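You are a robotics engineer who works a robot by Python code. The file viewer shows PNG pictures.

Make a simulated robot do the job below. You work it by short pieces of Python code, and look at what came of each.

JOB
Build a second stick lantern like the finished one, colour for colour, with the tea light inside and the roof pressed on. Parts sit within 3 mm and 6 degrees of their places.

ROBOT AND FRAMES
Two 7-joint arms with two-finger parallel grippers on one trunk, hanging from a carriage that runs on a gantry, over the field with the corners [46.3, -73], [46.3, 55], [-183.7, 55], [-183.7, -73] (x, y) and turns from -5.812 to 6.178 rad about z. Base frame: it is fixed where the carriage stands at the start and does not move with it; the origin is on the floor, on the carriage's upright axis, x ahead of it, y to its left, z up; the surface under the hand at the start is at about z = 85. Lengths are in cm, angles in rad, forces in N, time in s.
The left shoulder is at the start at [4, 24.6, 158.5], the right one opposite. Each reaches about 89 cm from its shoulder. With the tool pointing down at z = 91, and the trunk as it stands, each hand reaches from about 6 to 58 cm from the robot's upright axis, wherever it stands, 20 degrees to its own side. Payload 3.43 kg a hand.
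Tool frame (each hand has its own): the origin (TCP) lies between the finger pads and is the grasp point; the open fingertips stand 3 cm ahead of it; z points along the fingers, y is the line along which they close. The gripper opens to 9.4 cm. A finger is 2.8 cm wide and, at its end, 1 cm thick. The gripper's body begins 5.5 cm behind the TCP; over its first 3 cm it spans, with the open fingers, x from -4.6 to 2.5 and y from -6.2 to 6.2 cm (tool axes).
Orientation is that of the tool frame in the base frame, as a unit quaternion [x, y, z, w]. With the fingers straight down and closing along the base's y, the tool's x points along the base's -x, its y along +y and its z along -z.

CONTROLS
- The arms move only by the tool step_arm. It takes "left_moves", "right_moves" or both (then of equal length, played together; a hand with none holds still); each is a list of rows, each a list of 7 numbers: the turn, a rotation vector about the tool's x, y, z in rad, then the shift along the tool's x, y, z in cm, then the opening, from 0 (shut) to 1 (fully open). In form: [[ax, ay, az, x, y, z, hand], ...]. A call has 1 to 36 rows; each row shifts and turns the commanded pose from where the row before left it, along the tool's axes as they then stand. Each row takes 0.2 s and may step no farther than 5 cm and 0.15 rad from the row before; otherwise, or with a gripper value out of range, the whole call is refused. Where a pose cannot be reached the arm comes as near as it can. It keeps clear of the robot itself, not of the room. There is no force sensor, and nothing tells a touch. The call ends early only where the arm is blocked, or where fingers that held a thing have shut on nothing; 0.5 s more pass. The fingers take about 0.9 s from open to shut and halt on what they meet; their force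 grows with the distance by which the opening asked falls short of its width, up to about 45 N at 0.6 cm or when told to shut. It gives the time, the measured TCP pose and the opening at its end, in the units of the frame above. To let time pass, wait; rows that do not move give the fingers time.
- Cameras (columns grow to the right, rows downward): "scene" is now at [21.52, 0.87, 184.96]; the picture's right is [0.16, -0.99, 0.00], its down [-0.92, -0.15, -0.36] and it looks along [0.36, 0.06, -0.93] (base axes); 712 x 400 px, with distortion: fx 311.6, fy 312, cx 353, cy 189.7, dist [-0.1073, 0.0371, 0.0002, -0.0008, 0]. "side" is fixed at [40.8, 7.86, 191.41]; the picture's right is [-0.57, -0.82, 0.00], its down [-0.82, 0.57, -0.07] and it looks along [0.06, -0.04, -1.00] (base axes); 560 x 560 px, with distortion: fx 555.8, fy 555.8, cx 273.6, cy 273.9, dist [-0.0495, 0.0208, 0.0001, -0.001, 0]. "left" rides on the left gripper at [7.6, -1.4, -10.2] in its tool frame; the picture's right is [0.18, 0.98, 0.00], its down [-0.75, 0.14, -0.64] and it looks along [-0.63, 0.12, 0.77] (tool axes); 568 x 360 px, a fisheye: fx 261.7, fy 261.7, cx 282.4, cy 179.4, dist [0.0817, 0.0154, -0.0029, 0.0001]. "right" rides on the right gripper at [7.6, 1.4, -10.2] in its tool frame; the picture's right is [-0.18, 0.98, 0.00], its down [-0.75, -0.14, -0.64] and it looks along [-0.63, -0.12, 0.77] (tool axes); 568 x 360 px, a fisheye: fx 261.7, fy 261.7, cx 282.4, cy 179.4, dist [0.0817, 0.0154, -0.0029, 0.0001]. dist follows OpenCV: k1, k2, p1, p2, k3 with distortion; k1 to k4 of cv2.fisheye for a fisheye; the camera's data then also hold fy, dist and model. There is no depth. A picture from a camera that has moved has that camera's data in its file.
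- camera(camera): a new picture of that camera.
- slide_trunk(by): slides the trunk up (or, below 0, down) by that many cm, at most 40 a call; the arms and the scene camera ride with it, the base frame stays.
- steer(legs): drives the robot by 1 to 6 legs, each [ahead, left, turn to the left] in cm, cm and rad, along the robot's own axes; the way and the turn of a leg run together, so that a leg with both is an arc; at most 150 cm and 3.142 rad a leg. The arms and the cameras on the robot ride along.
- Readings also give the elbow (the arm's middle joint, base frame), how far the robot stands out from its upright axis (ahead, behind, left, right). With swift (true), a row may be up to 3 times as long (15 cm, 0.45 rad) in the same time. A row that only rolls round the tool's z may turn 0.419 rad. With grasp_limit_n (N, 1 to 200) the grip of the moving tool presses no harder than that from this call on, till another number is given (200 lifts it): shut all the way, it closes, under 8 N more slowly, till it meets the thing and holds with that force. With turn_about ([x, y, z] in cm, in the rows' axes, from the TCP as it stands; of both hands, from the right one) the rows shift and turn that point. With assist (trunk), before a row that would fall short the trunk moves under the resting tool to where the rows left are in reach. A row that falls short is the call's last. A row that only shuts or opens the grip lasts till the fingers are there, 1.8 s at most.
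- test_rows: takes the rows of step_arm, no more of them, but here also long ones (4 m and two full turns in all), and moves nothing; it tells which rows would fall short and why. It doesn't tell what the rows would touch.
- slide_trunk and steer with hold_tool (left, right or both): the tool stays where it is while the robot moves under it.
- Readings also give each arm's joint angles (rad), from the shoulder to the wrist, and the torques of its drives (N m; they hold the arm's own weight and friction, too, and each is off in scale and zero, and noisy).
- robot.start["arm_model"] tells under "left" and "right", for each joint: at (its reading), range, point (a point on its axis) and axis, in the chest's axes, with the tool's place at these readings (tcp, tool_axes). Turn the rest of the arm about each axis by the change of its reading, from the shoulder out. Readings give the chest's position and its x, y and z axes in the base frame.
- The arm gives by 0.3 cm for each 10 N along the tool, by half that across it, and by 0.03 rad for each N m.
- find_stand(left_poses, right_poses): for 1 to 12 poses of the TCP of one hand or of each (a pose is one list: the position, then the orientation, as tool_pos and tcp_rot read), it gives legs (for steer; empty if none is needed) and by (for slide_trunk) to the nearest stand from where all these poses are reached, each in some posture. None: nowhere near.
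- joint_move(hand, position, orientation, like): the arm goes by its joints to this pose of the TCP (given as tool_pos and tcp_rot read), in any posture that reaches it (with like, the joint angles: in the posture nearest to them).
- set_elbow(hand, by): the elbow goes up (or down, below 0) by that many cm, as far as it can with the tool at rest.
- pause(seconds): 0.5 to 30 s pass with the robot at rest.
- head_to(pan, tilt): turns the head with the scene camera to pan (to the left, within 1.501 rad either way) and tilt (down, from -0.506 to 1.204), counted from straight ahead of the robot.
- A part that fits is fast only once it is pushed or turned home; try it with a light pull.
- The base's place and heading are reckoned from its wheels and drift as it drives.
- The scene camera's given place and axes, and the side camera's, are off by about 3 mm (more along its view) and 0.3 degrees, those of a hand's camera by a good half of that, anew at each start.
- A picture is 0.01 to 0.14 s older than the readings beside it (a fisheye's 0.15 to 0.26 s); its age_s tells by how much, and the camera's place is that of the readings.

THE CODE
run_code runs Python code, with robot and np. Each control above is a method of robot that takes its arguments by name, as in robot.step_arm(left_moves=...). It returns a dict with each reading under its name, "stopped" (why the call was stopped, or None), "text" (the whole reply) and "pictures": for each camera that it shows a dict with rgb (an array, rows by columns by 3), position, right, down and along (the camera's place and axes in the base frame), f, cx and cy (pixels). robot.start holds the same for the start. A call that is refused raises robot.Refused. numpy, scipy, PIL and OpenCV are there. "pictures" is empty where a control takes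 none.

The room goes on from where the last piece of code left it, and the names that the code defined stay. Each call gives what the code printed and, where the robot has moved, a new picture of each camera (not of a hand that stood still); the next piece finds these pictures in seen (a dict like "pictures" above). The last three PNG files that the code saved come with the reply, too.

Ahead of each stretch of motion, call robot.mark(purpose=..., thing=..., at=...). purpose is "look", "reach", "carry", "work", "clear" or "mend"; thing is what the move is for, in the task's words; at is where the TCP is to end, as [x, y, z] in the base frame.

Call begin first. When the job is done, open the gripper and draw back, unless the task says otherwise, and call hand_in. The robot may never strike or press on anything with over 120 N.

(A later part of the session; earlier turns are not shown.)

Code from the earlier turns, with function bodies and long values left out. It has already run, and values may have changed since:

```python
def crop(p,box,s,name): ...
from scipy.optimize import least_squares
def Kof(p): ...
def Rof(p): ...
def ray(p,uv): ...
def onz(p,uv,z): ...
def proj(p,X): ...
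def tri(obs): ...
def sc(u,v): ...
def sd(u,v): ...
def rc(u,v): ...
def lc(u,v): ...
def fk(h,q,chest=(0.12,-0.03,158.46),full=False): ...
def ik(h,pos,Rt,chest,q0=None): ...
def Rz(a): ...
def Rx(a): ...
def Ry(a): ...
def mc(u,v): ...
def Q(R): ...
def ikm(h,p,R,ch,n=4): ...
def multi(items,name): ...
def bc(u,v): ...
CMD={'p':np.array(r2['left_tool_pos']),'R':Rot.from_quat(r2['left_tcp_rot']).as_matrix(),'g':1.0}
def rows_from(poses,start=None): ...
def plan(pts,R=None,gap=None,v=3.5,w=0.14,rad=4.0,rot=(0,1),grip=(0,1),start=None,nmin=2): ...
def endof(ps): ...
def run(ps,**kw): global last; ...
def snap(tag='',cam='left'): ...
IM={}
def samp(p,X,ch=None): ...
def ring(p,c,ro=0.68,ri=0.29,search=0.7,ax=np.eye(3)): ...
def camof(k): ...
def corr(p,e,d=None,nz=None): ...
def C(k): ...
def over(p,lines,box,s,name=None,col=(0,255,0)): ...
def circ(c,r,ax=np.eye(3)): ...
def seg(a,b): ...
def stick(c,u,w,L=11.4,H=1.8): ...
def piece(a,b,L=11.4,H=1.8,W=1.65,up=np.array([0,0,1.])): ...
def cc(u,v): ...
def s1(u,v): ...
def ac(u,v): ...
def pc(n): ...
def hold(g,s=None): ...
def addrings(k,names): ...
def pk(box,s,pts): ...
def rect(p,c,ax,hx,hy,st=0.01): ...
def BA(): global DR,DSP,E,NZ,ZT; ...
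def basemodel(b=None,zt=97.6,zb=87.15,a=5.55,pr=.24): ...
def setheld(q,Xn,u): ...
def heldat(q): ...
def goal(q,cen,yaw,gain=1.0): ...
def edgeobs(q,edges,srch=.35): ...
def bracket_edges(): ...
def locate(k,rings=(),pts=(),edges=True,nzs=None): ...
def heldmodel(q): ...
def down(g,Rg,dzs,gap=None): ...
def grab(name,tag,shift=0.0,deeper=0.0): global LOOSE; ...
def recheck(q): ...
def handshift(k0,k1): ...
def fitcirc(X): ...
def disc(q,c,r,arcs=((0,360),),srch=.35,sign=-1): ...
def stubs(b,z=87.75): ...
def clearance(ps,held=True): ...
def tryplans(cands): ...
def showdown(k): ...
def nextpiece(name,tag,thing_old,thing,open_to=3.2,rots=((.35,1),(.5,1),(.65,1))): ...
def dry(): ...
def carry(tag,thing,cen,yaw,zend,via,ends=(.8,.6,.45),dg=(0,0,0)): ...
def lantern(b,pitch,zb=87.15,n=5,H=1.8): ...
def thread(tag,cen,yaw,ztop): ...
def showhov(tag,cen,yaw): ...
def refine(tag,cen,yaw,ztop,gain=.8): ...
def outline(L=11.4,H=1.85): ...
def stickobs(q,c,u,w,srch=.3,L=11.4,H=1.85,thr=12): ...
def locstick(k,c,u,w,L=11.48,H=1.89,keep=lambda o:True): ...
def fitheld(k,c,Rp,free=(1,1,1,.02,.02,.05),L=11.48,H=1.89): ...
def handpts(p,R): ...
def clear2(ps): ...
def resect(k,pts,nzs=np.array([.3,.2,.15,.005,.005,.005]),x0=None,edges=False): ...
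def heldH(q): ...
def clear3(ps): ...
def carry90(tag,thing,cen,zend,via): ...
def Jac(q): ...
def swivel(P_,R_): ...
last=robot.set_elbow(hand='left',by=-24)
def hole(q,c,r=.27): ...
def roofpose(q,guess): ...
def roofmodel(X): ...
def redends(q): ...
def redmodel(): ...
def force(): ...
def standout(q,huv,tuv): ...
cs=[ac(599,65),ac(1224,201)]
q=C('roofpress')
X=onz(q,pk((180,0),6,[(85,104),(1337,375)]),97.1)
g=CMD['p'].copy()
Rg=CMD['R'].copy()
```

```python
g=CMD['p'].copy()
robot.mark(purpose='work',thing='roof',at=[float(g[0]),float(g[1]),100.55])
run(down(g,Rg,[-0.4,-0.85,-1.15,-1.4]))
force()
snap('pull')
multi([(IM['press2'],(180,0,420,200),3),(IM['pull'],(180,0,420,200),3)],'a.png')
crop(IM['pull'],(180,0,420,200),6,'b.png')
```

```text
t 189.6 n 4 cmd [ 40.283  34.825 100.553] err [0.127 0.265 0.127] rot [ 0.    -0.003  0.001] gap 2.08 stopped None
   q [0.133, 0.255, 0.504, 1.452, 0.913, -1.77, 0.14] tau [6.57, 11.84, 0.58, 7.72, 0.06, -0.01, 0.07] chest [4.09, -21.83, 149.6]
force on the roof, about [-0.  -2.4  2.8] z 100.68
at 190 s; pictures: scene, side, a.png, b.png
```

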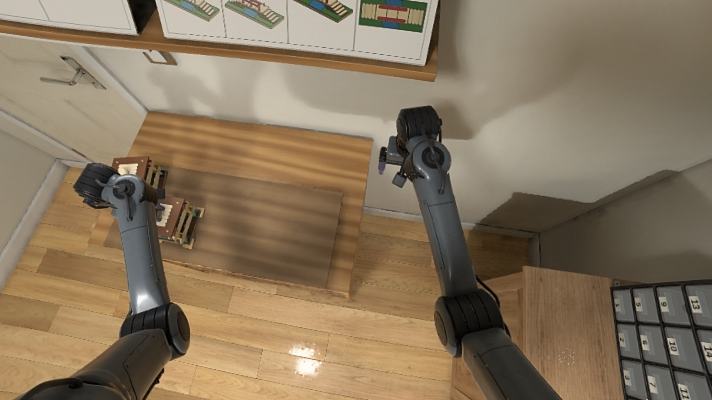

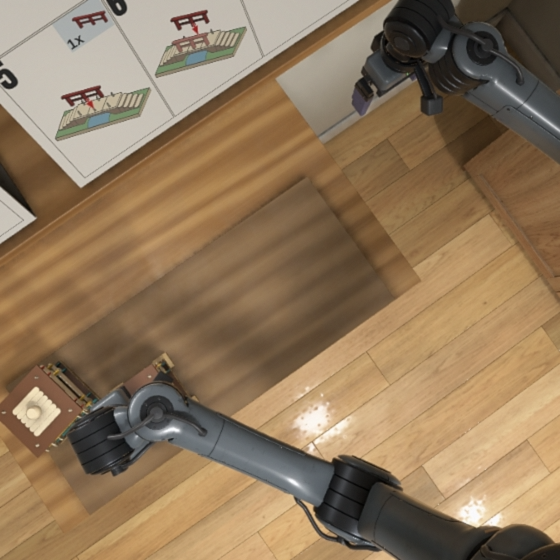

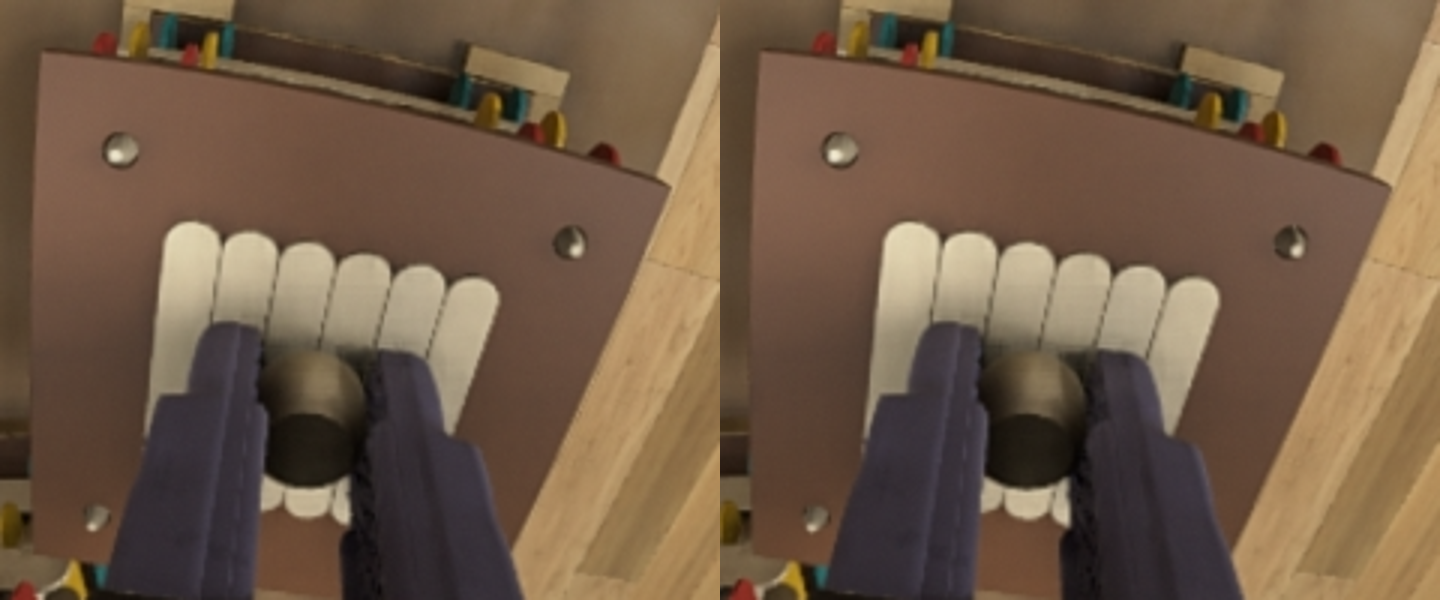

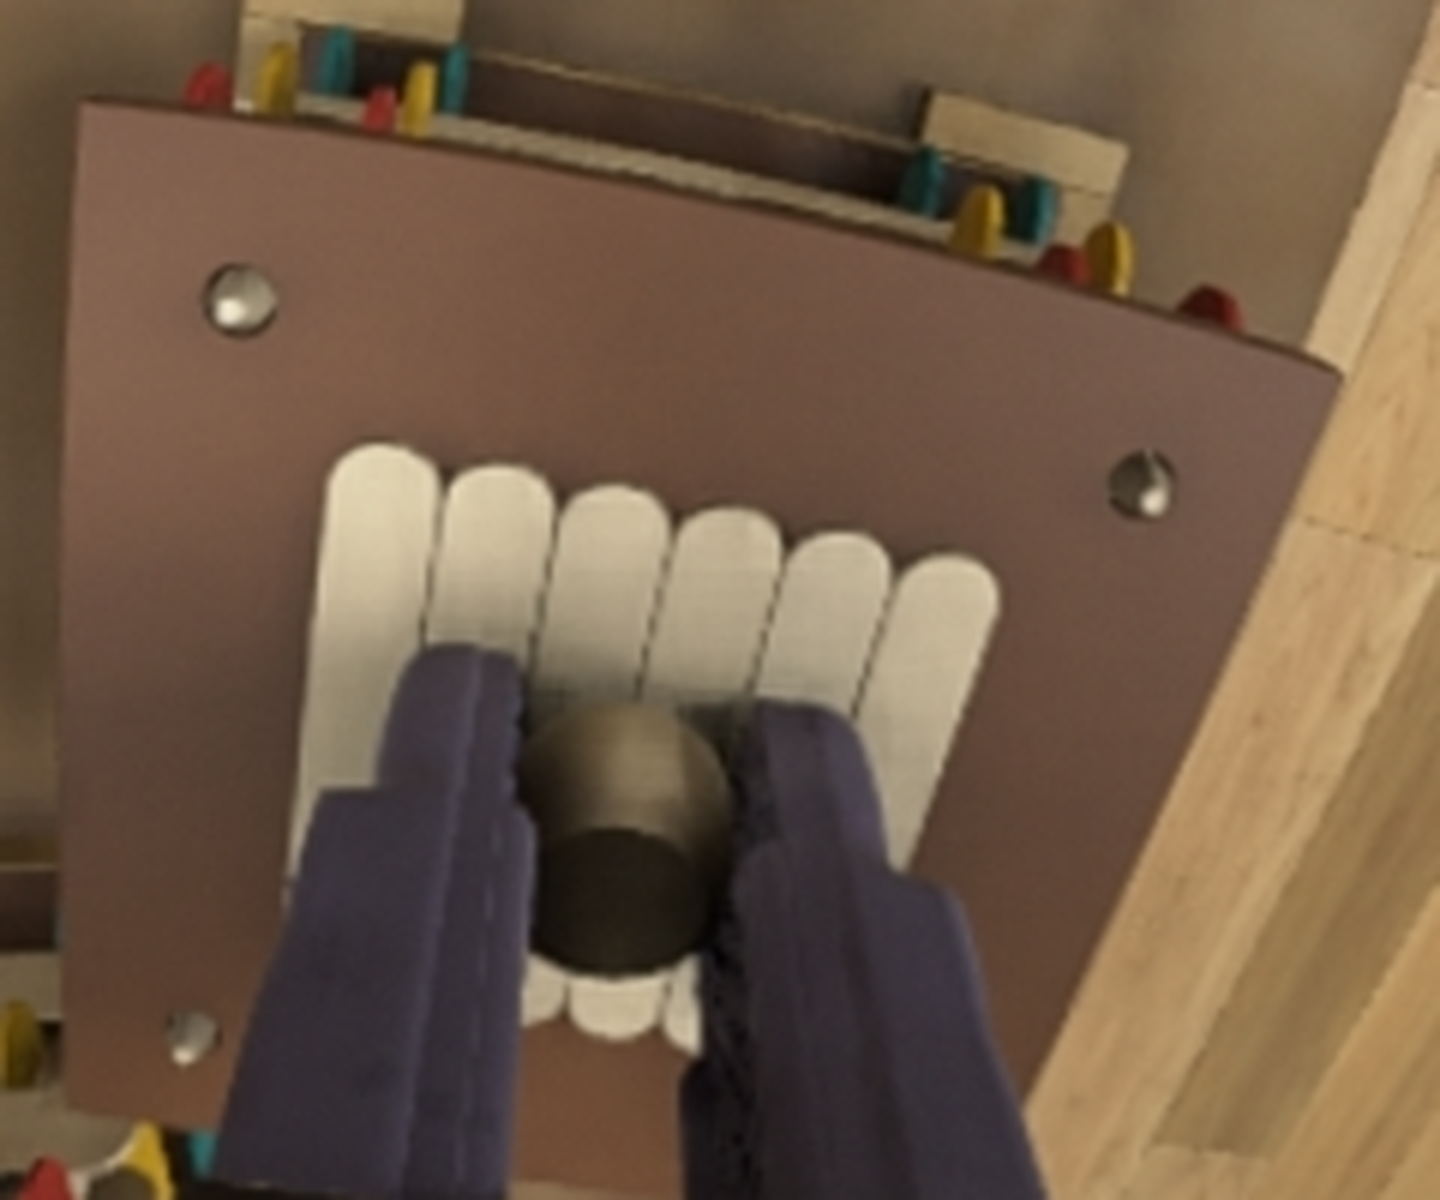

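```python
g=CMD['p'].copy()
robot.mark(purpose='work',thing='roof',at=[float(g[0]),float(g[1]),100.95])
run(down(g,Rg,[-0.2,-0.4]))
force()
snap('pull2')
multi([(IM['pull'],(180,0,420,200),3),(IM['pull2'],(180,0,420,200),3)],'a.png')
crop(IM['pull2'],(180,0,420,200),6,'b.png')
crop(IM['roofin'],(180,0,420,200),6,'c.png')
```

```text
t 190.3 n 2 cmd [ 40.283  34.825 100.953] err [0.127 0.165 0.197] rot [ 0.001 -0.004  0.001] gap 2.08 stopped None
   q [0.127, 0.264, 0.494, 1.464, 0.915, -1.782, 0.148] tau [6.48, 12.92, 1.12, 7.53, -0.15, -0.34, 0.0] chest [4.08, -21.82, 149.6]
force on the roof, about [-1.2 -1.4  3.7] z 101.15
at 190 s; pictures: scene, left, side, a.png, b.png, c.png
```

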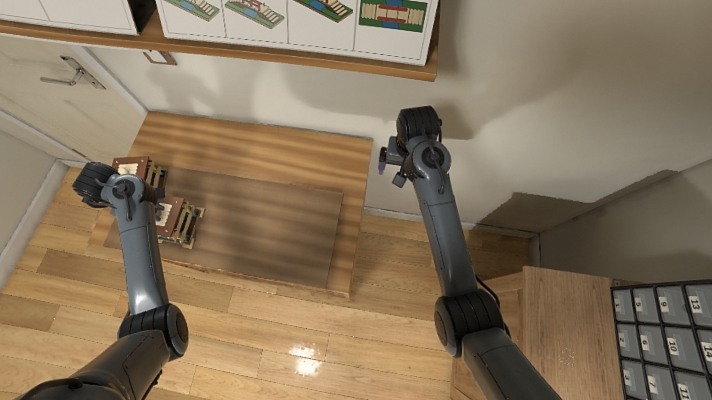

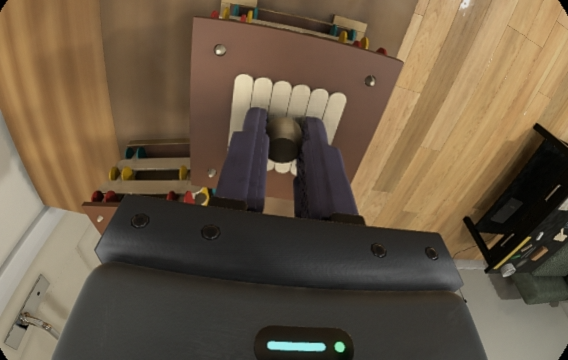

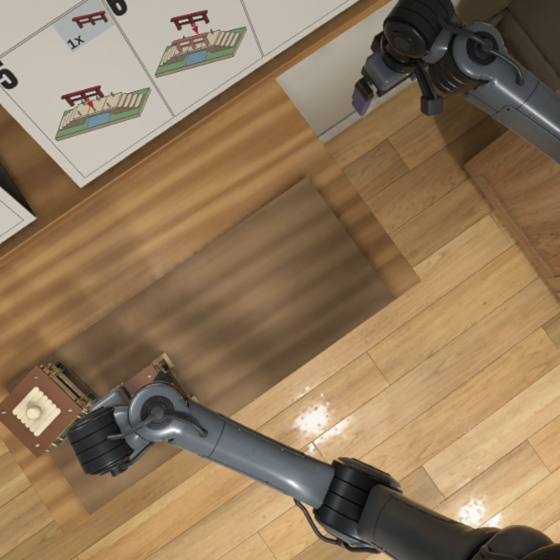

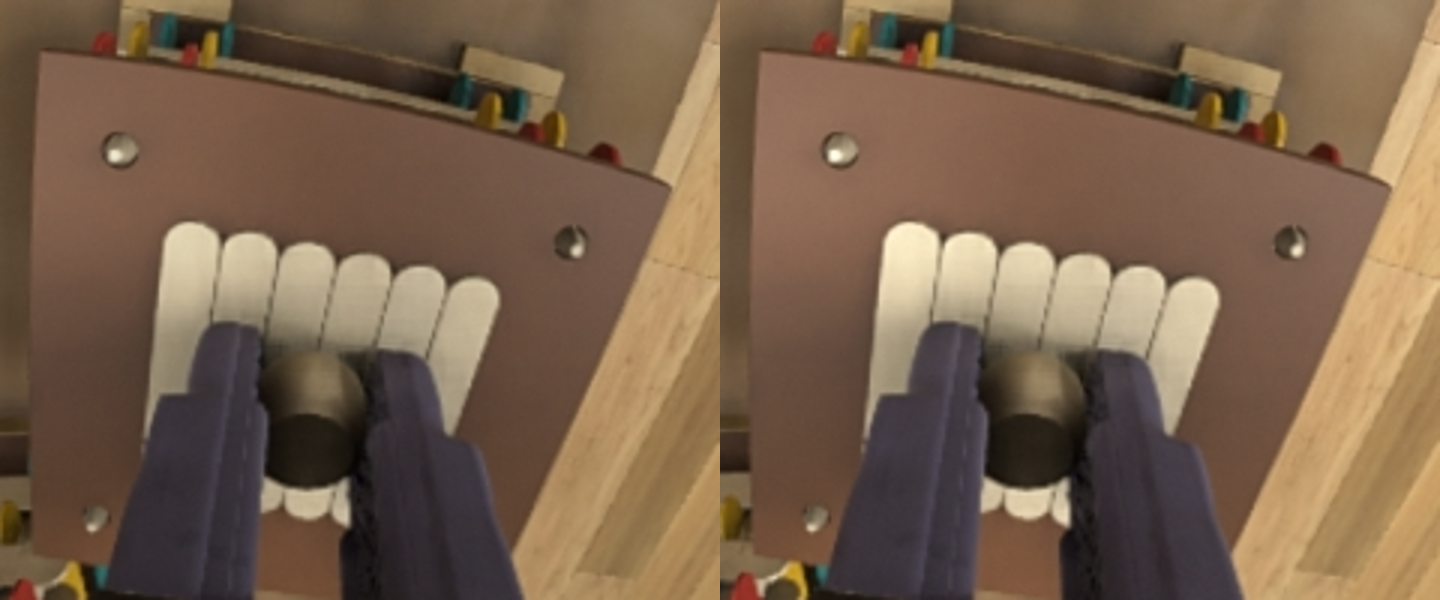

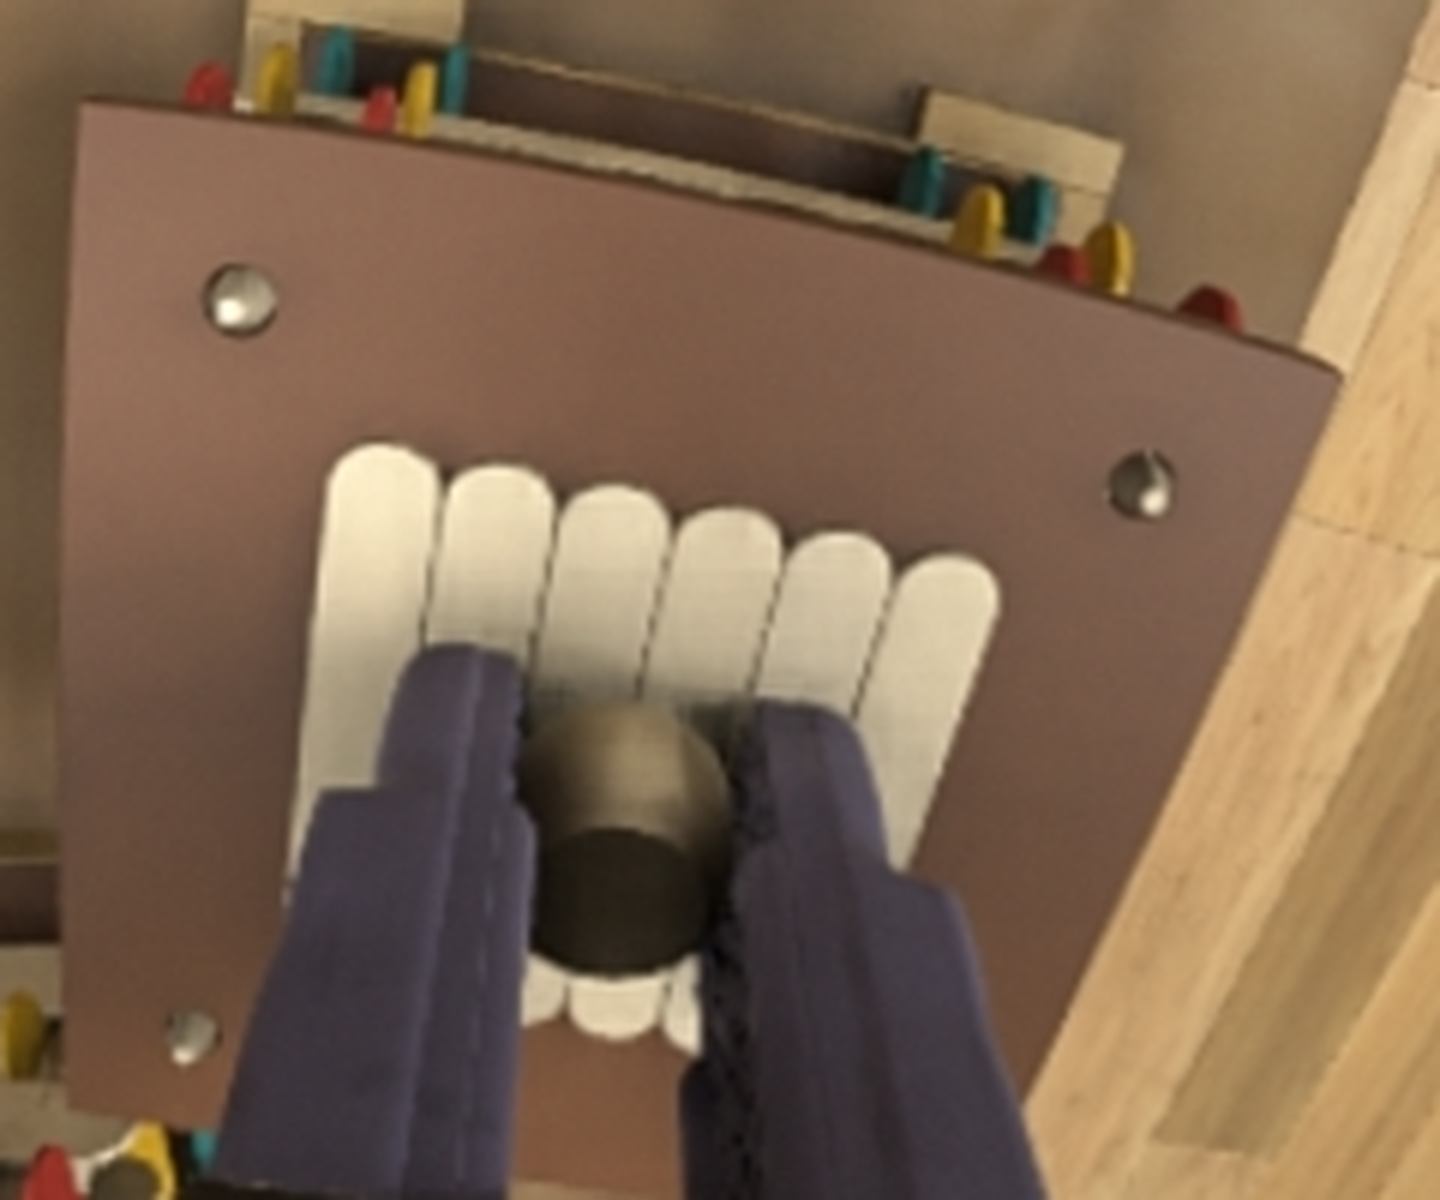

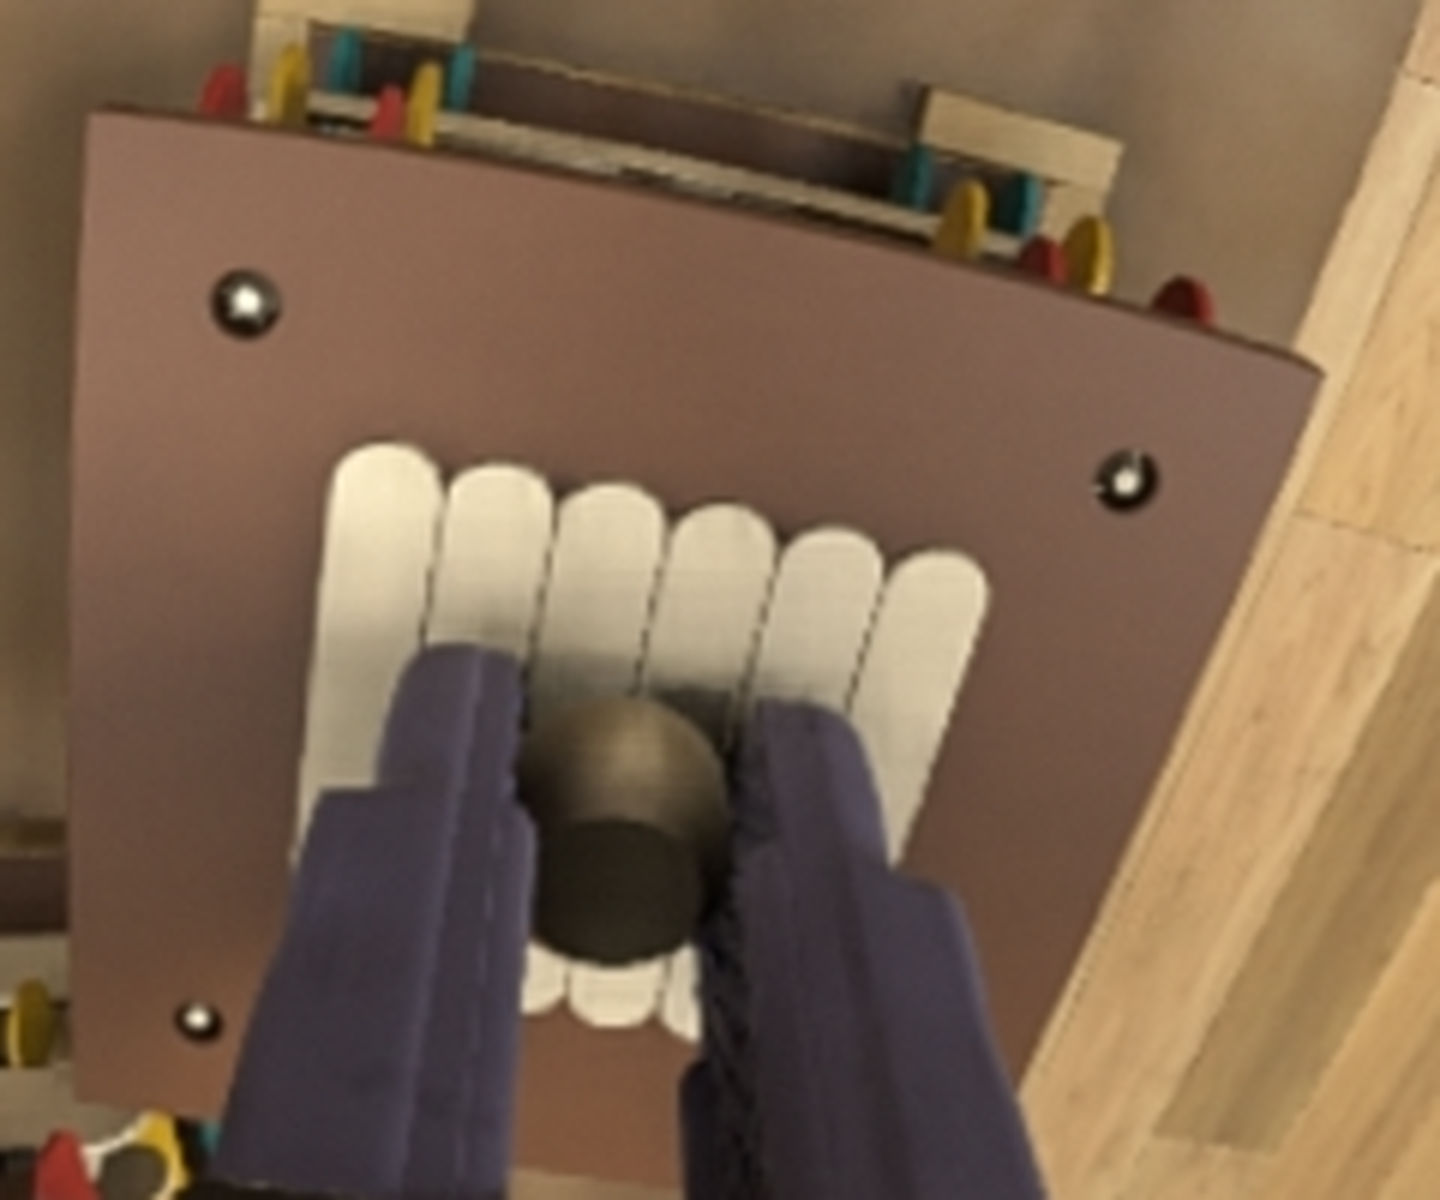

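```python
g=CMD['p'].copy()
robot.mark(purpose='work',thing='roof',at=[float(g[0]),float(g[1]),100.15])
run(down(g,Rg,[0.3,0.6,0.8]))
force()
snap('setback')
multi([(IM['press2'],(180,0,420,200),3),(IM['setback'],(180,0,420,200),3)],'a.png')
g=CMD['p'].copy()
h=hold(4.6)
for end in ([44,14,105.5],[46,14,104.5],[48,12,104]):
    ps=h+plan([g+[0,0,end[2]-g[2]],end],gap=9.4,rad=1.2,start=endof(h),grip=(0.15,0.8))
    print(end,len(ps),robot.test_rows(left_moves=rows_from(ps))['text'])
    print(np.array([p[0] for p in ps]).round(1).tolist())
```

```text
t 191.0 n 3 cmd [ 40.283  34.825 100.153] err [0.077 0.215 0.267] rot [-0.001 -0.001  0.001] gap 2.08 stopped None
   q [0.136, 0.251, 0.508, 1.445, 0.909, -1.759, 0.138] tau [6.61, 11.49, 0.7, 6.86, -0.12, -0.18, 0.05] chest [4.09, -21.82, 149.61]
force on the roof, about [ 1.4 -1.4  0.1] z 100.42
[44, 14, 105.5] 11 every row is in reach
[[40.3, 34.8, 100.2], [40.3, 34.8, 101.4], [40.3, 34.8, 104.2], [40.7, 32.6, 105.5], [41.2, 29.6, 105.5], [41.8, 26.5, 105.5], [42.3, 23.5, 105.5], [42.9, 20.4, 105.5], [43.4, 17.4, 105.5], [43.8, 14.9, 105.5], [44.0, 14.0, 105.5]]
[46, 14, 104.5] 10 every row is in reach
[[40.3, 34.8, 100.2], [40.3, 34.8, 101.5], [40.4, 34.2, 104.4], [41.3, 30.9, 104.5], [42.3, 27.6, 104.5], [43.2, 24.3, 104.5], [44.1, 21.0, 104.5], [45.0, 17.7, 104.5], [45.7, 15.0, 104.5], [46.0, 14.0, 104.5]]
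[48, 12, 104] 11 every row is in reach
[[40.3, 34.8, 100.2], [40.3, 34.8, 101.5], [40.6, 34.0, 104.0], [41.6, 30.9, 104.0], [42.7, 27.8, 104.0], [43.7, 24.7, 104.0], [44.8, 21.6, 104.0], [45.8, 18.5, 104.0], [46.8, 15.4, 104.0], [47.7, 12.9, 104.0], [48.0, 12.0, 104.0]]
at 191 s; pictures: scene, left, side, a.png
```

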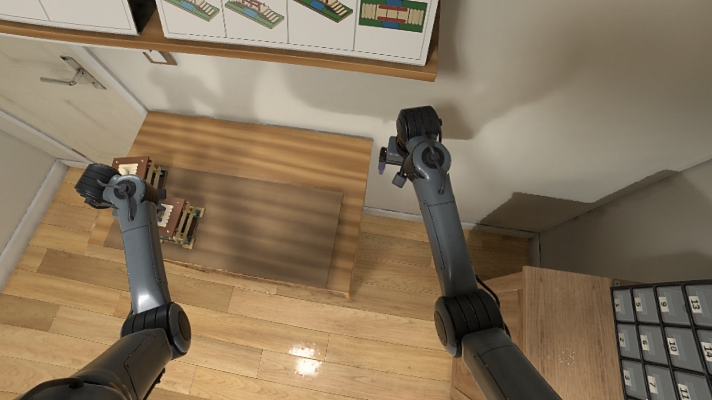

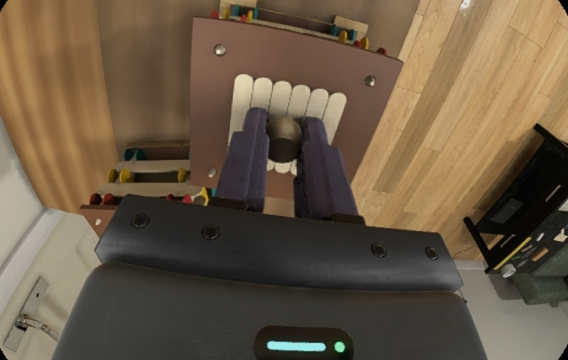

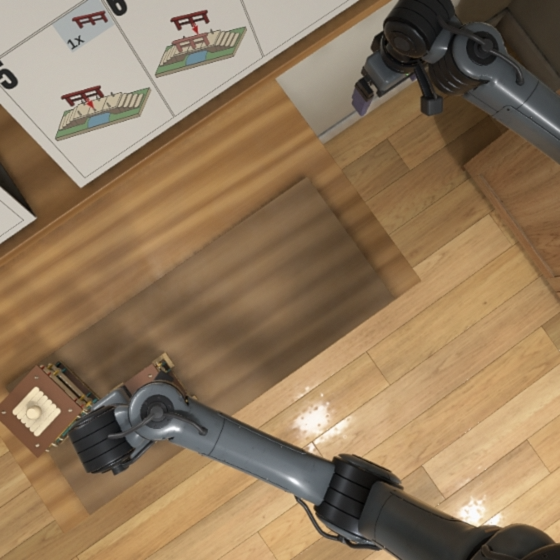

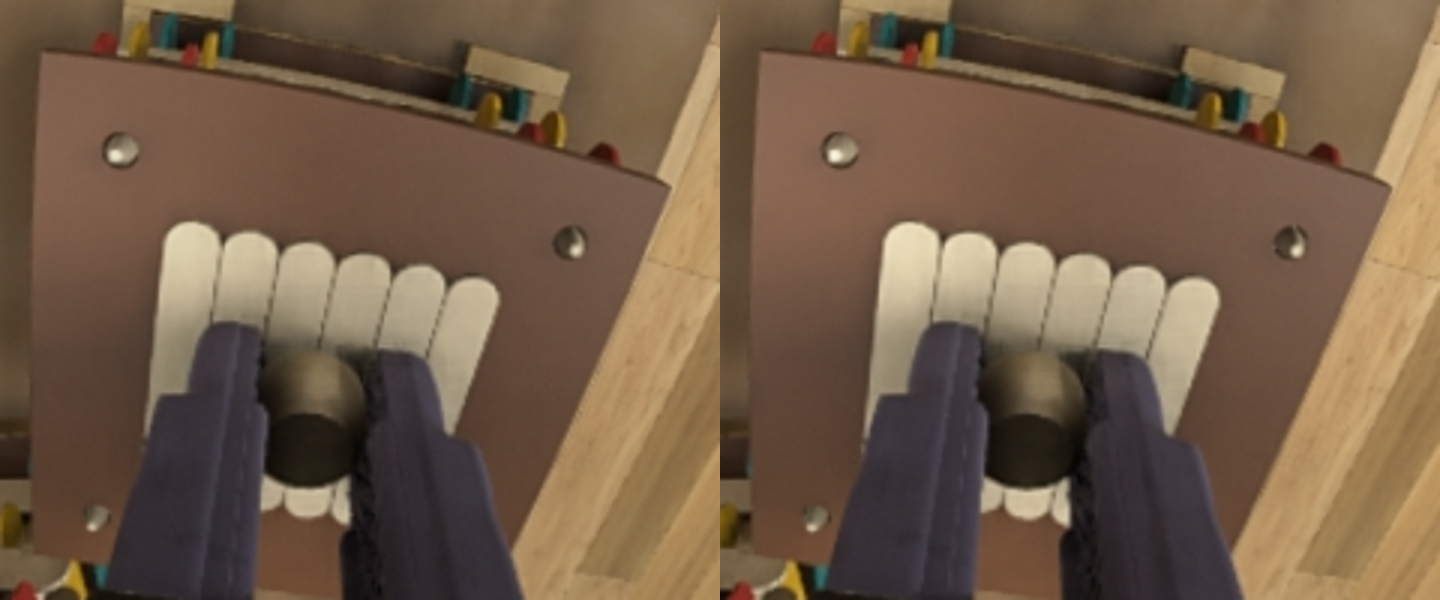

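```python
end=[44,14,105.5]
robot.mark(purpose='clear',thing='roof',at=end)
h=hold(4.6)
ps=h+plan([g+[0,0,end[2]-g[2]],end],gap=9.4,rad=2.0,start=endof(h),grip=(0.15,0.8))
run(tryplans([ps]))
snap('end');snap('side_end','side');snap('scene_end','scene')
crop(IM['side_end'],(0,330,220,480),6,'a.png')
crop(IM['scene_end'],(95,140,225,260),9,'b.png')
```

```text
10 every row is in reach
t 194.0 n 10 cmd [ 44.   14.  105.5] err [0.08 0.02 0.51] rot [ 0.006 -0.003  0.004] gap 9.36 stopped None
   q [0.012, 0.367, -0.14, 1.868, 0.981, -2.009, 0.798] tau [5.87, 6.15, 2.92, 6.31, 0.08, 0.17, -0.02] chest [4.09, -21.82, 149.56]
at 194 s; pictures: scene, left, side, a.png, b.png
```

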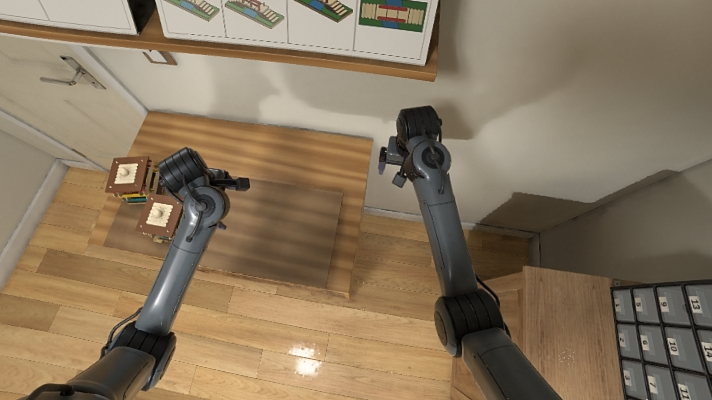

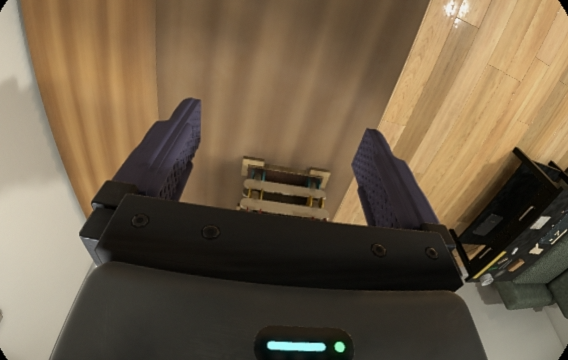

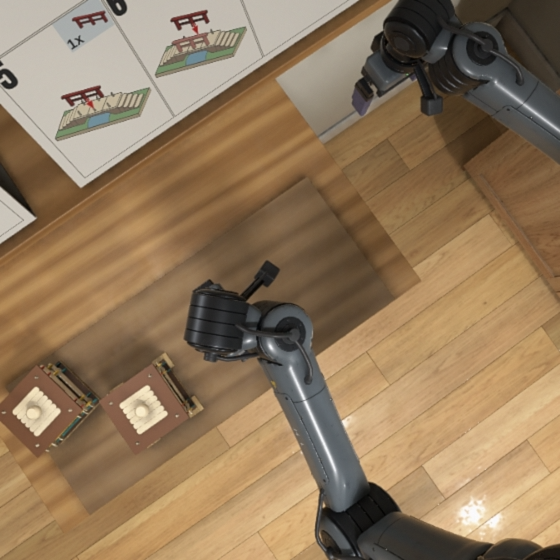

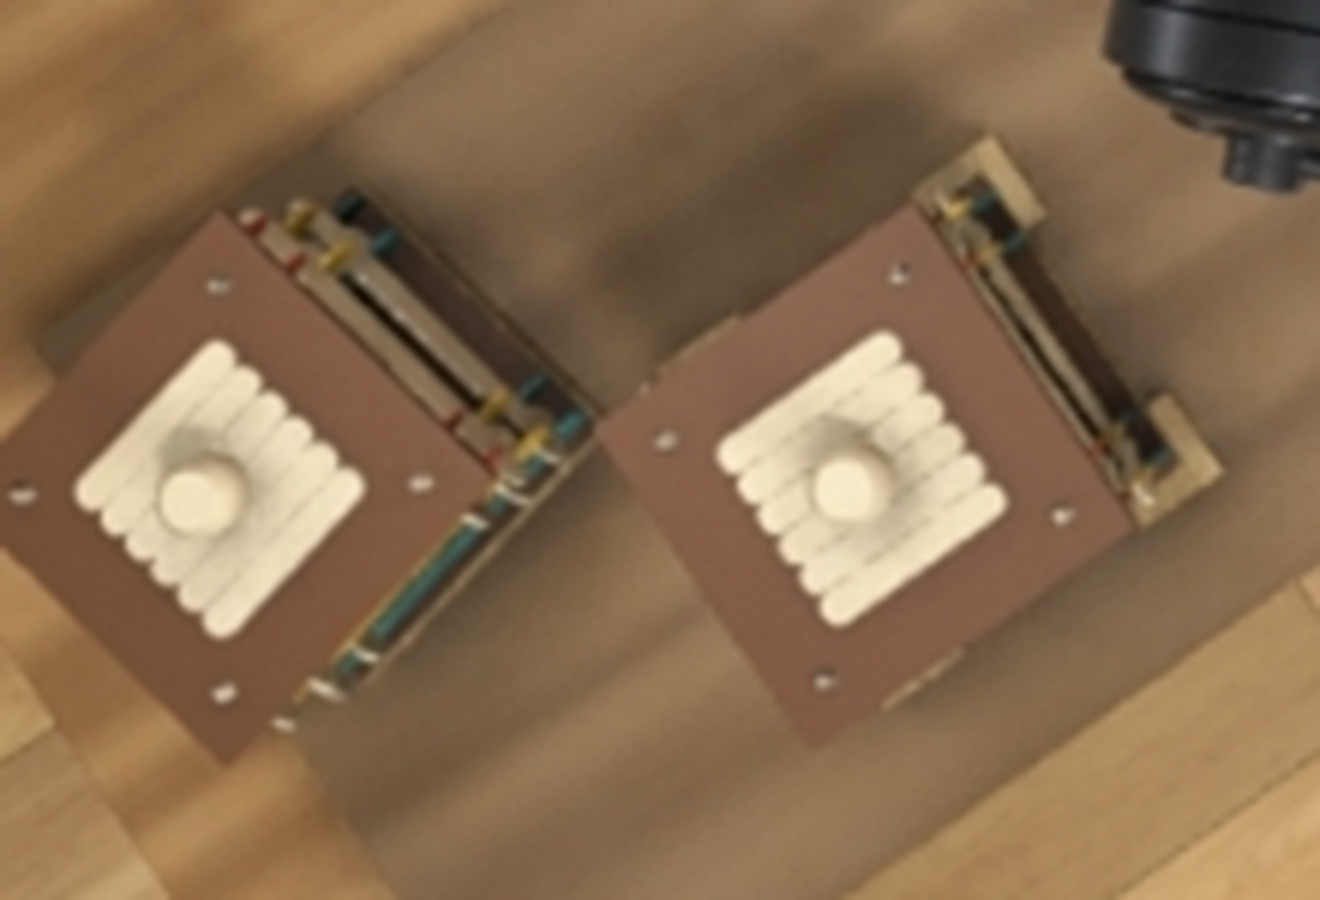

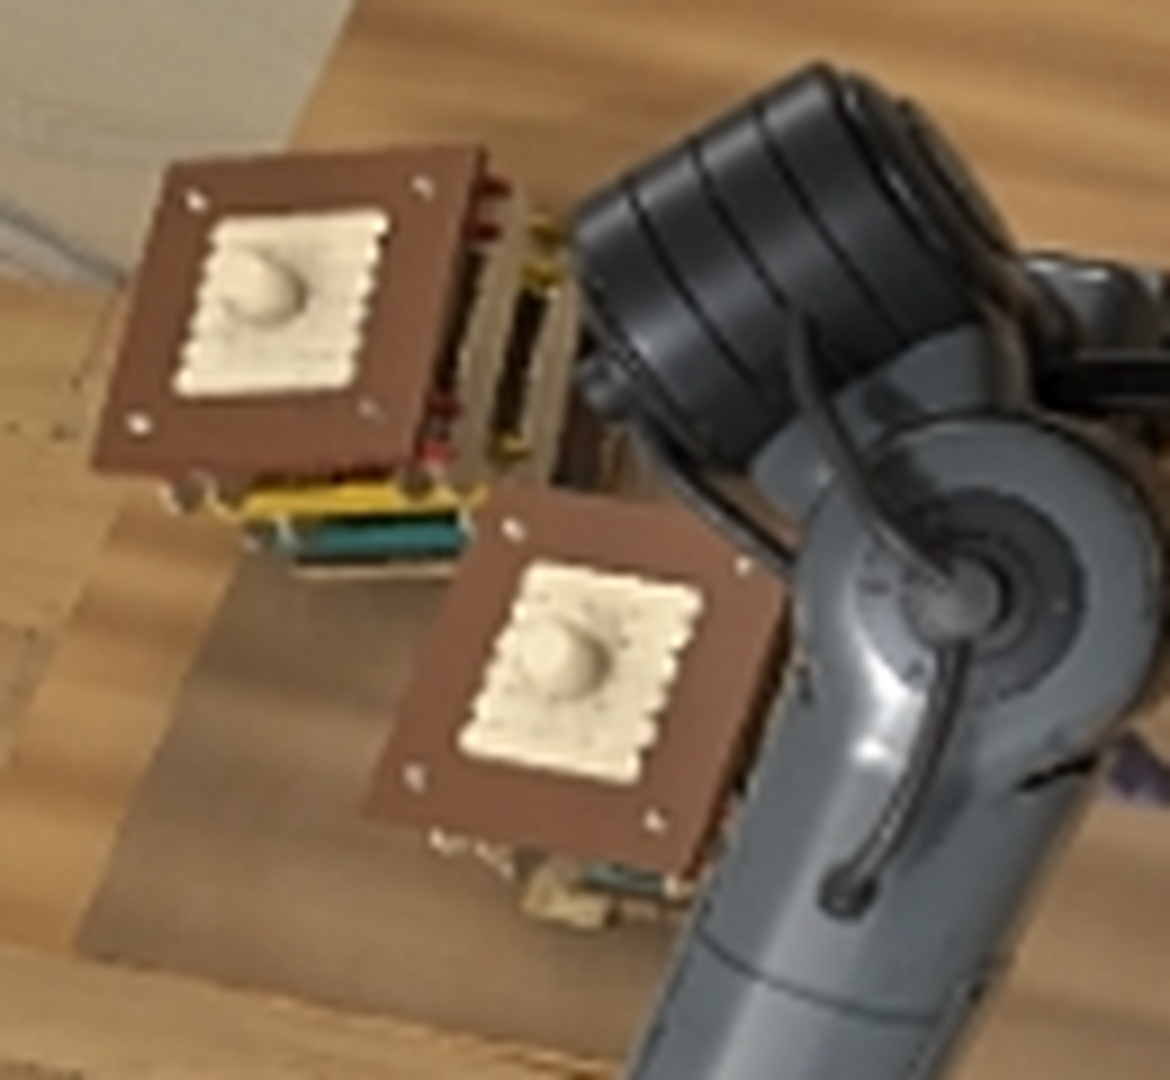

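```python
crop(IM['end'],(225,145,345,230),10,'a.png')
c=C('side_end')
new=np.array([[899,272],[1062,514],[826,678],[666,440]])/6+[0,330]-0.5
mod=np.array([[218,285],[421,483],[224,692],[22,493]])/6+[0,330]-0.5
for n,u in (('new',new),('model',mod)):
    P=np.array([np.ravel(onz(c,x,97.3)) for x in u]);print(n,P.mean(0).round(2),np.linalg.norm(P-np.roll(P,1,0),axis=1).round(2),np.degrees(np.arctan2(*(P[0]+P[3]-P[1]-P[2])[1::-1])).round(1))
multi([(robot.start['pictures']['side'],(0,330,220,480),3),(IM['side_end'],(0,330,220,480),3)],'b.png')
```

```text
new [40.36 34.83 97.3 ] [8.   8.14 7.97 7.99] -0.2
model [50.39 49.91 97.3 ] [7.98 8.03 7.98 8.02] 12.0
at 194 s; pictures: a.png, b.png
```

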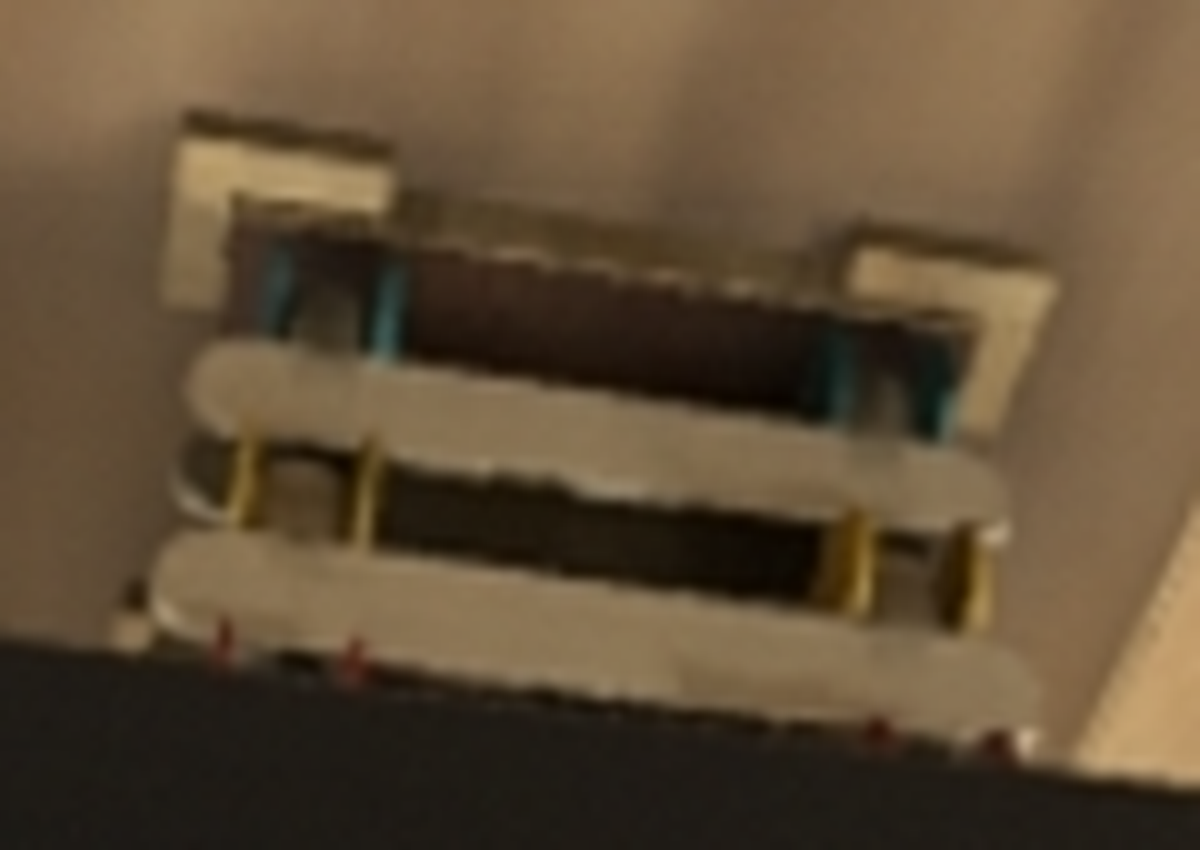

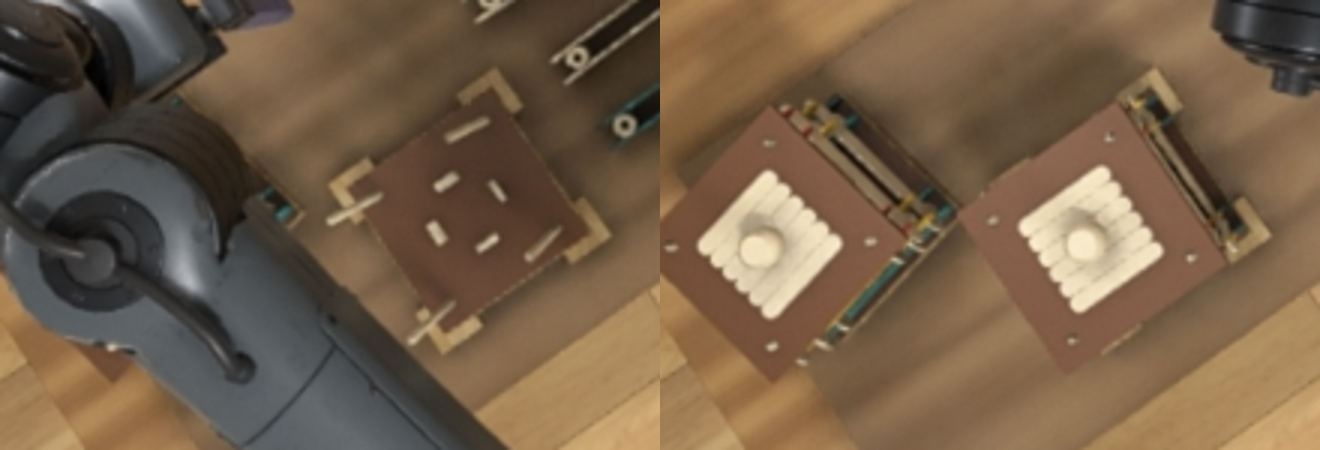

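Request:
hand_in()

```text
Handed in.
```

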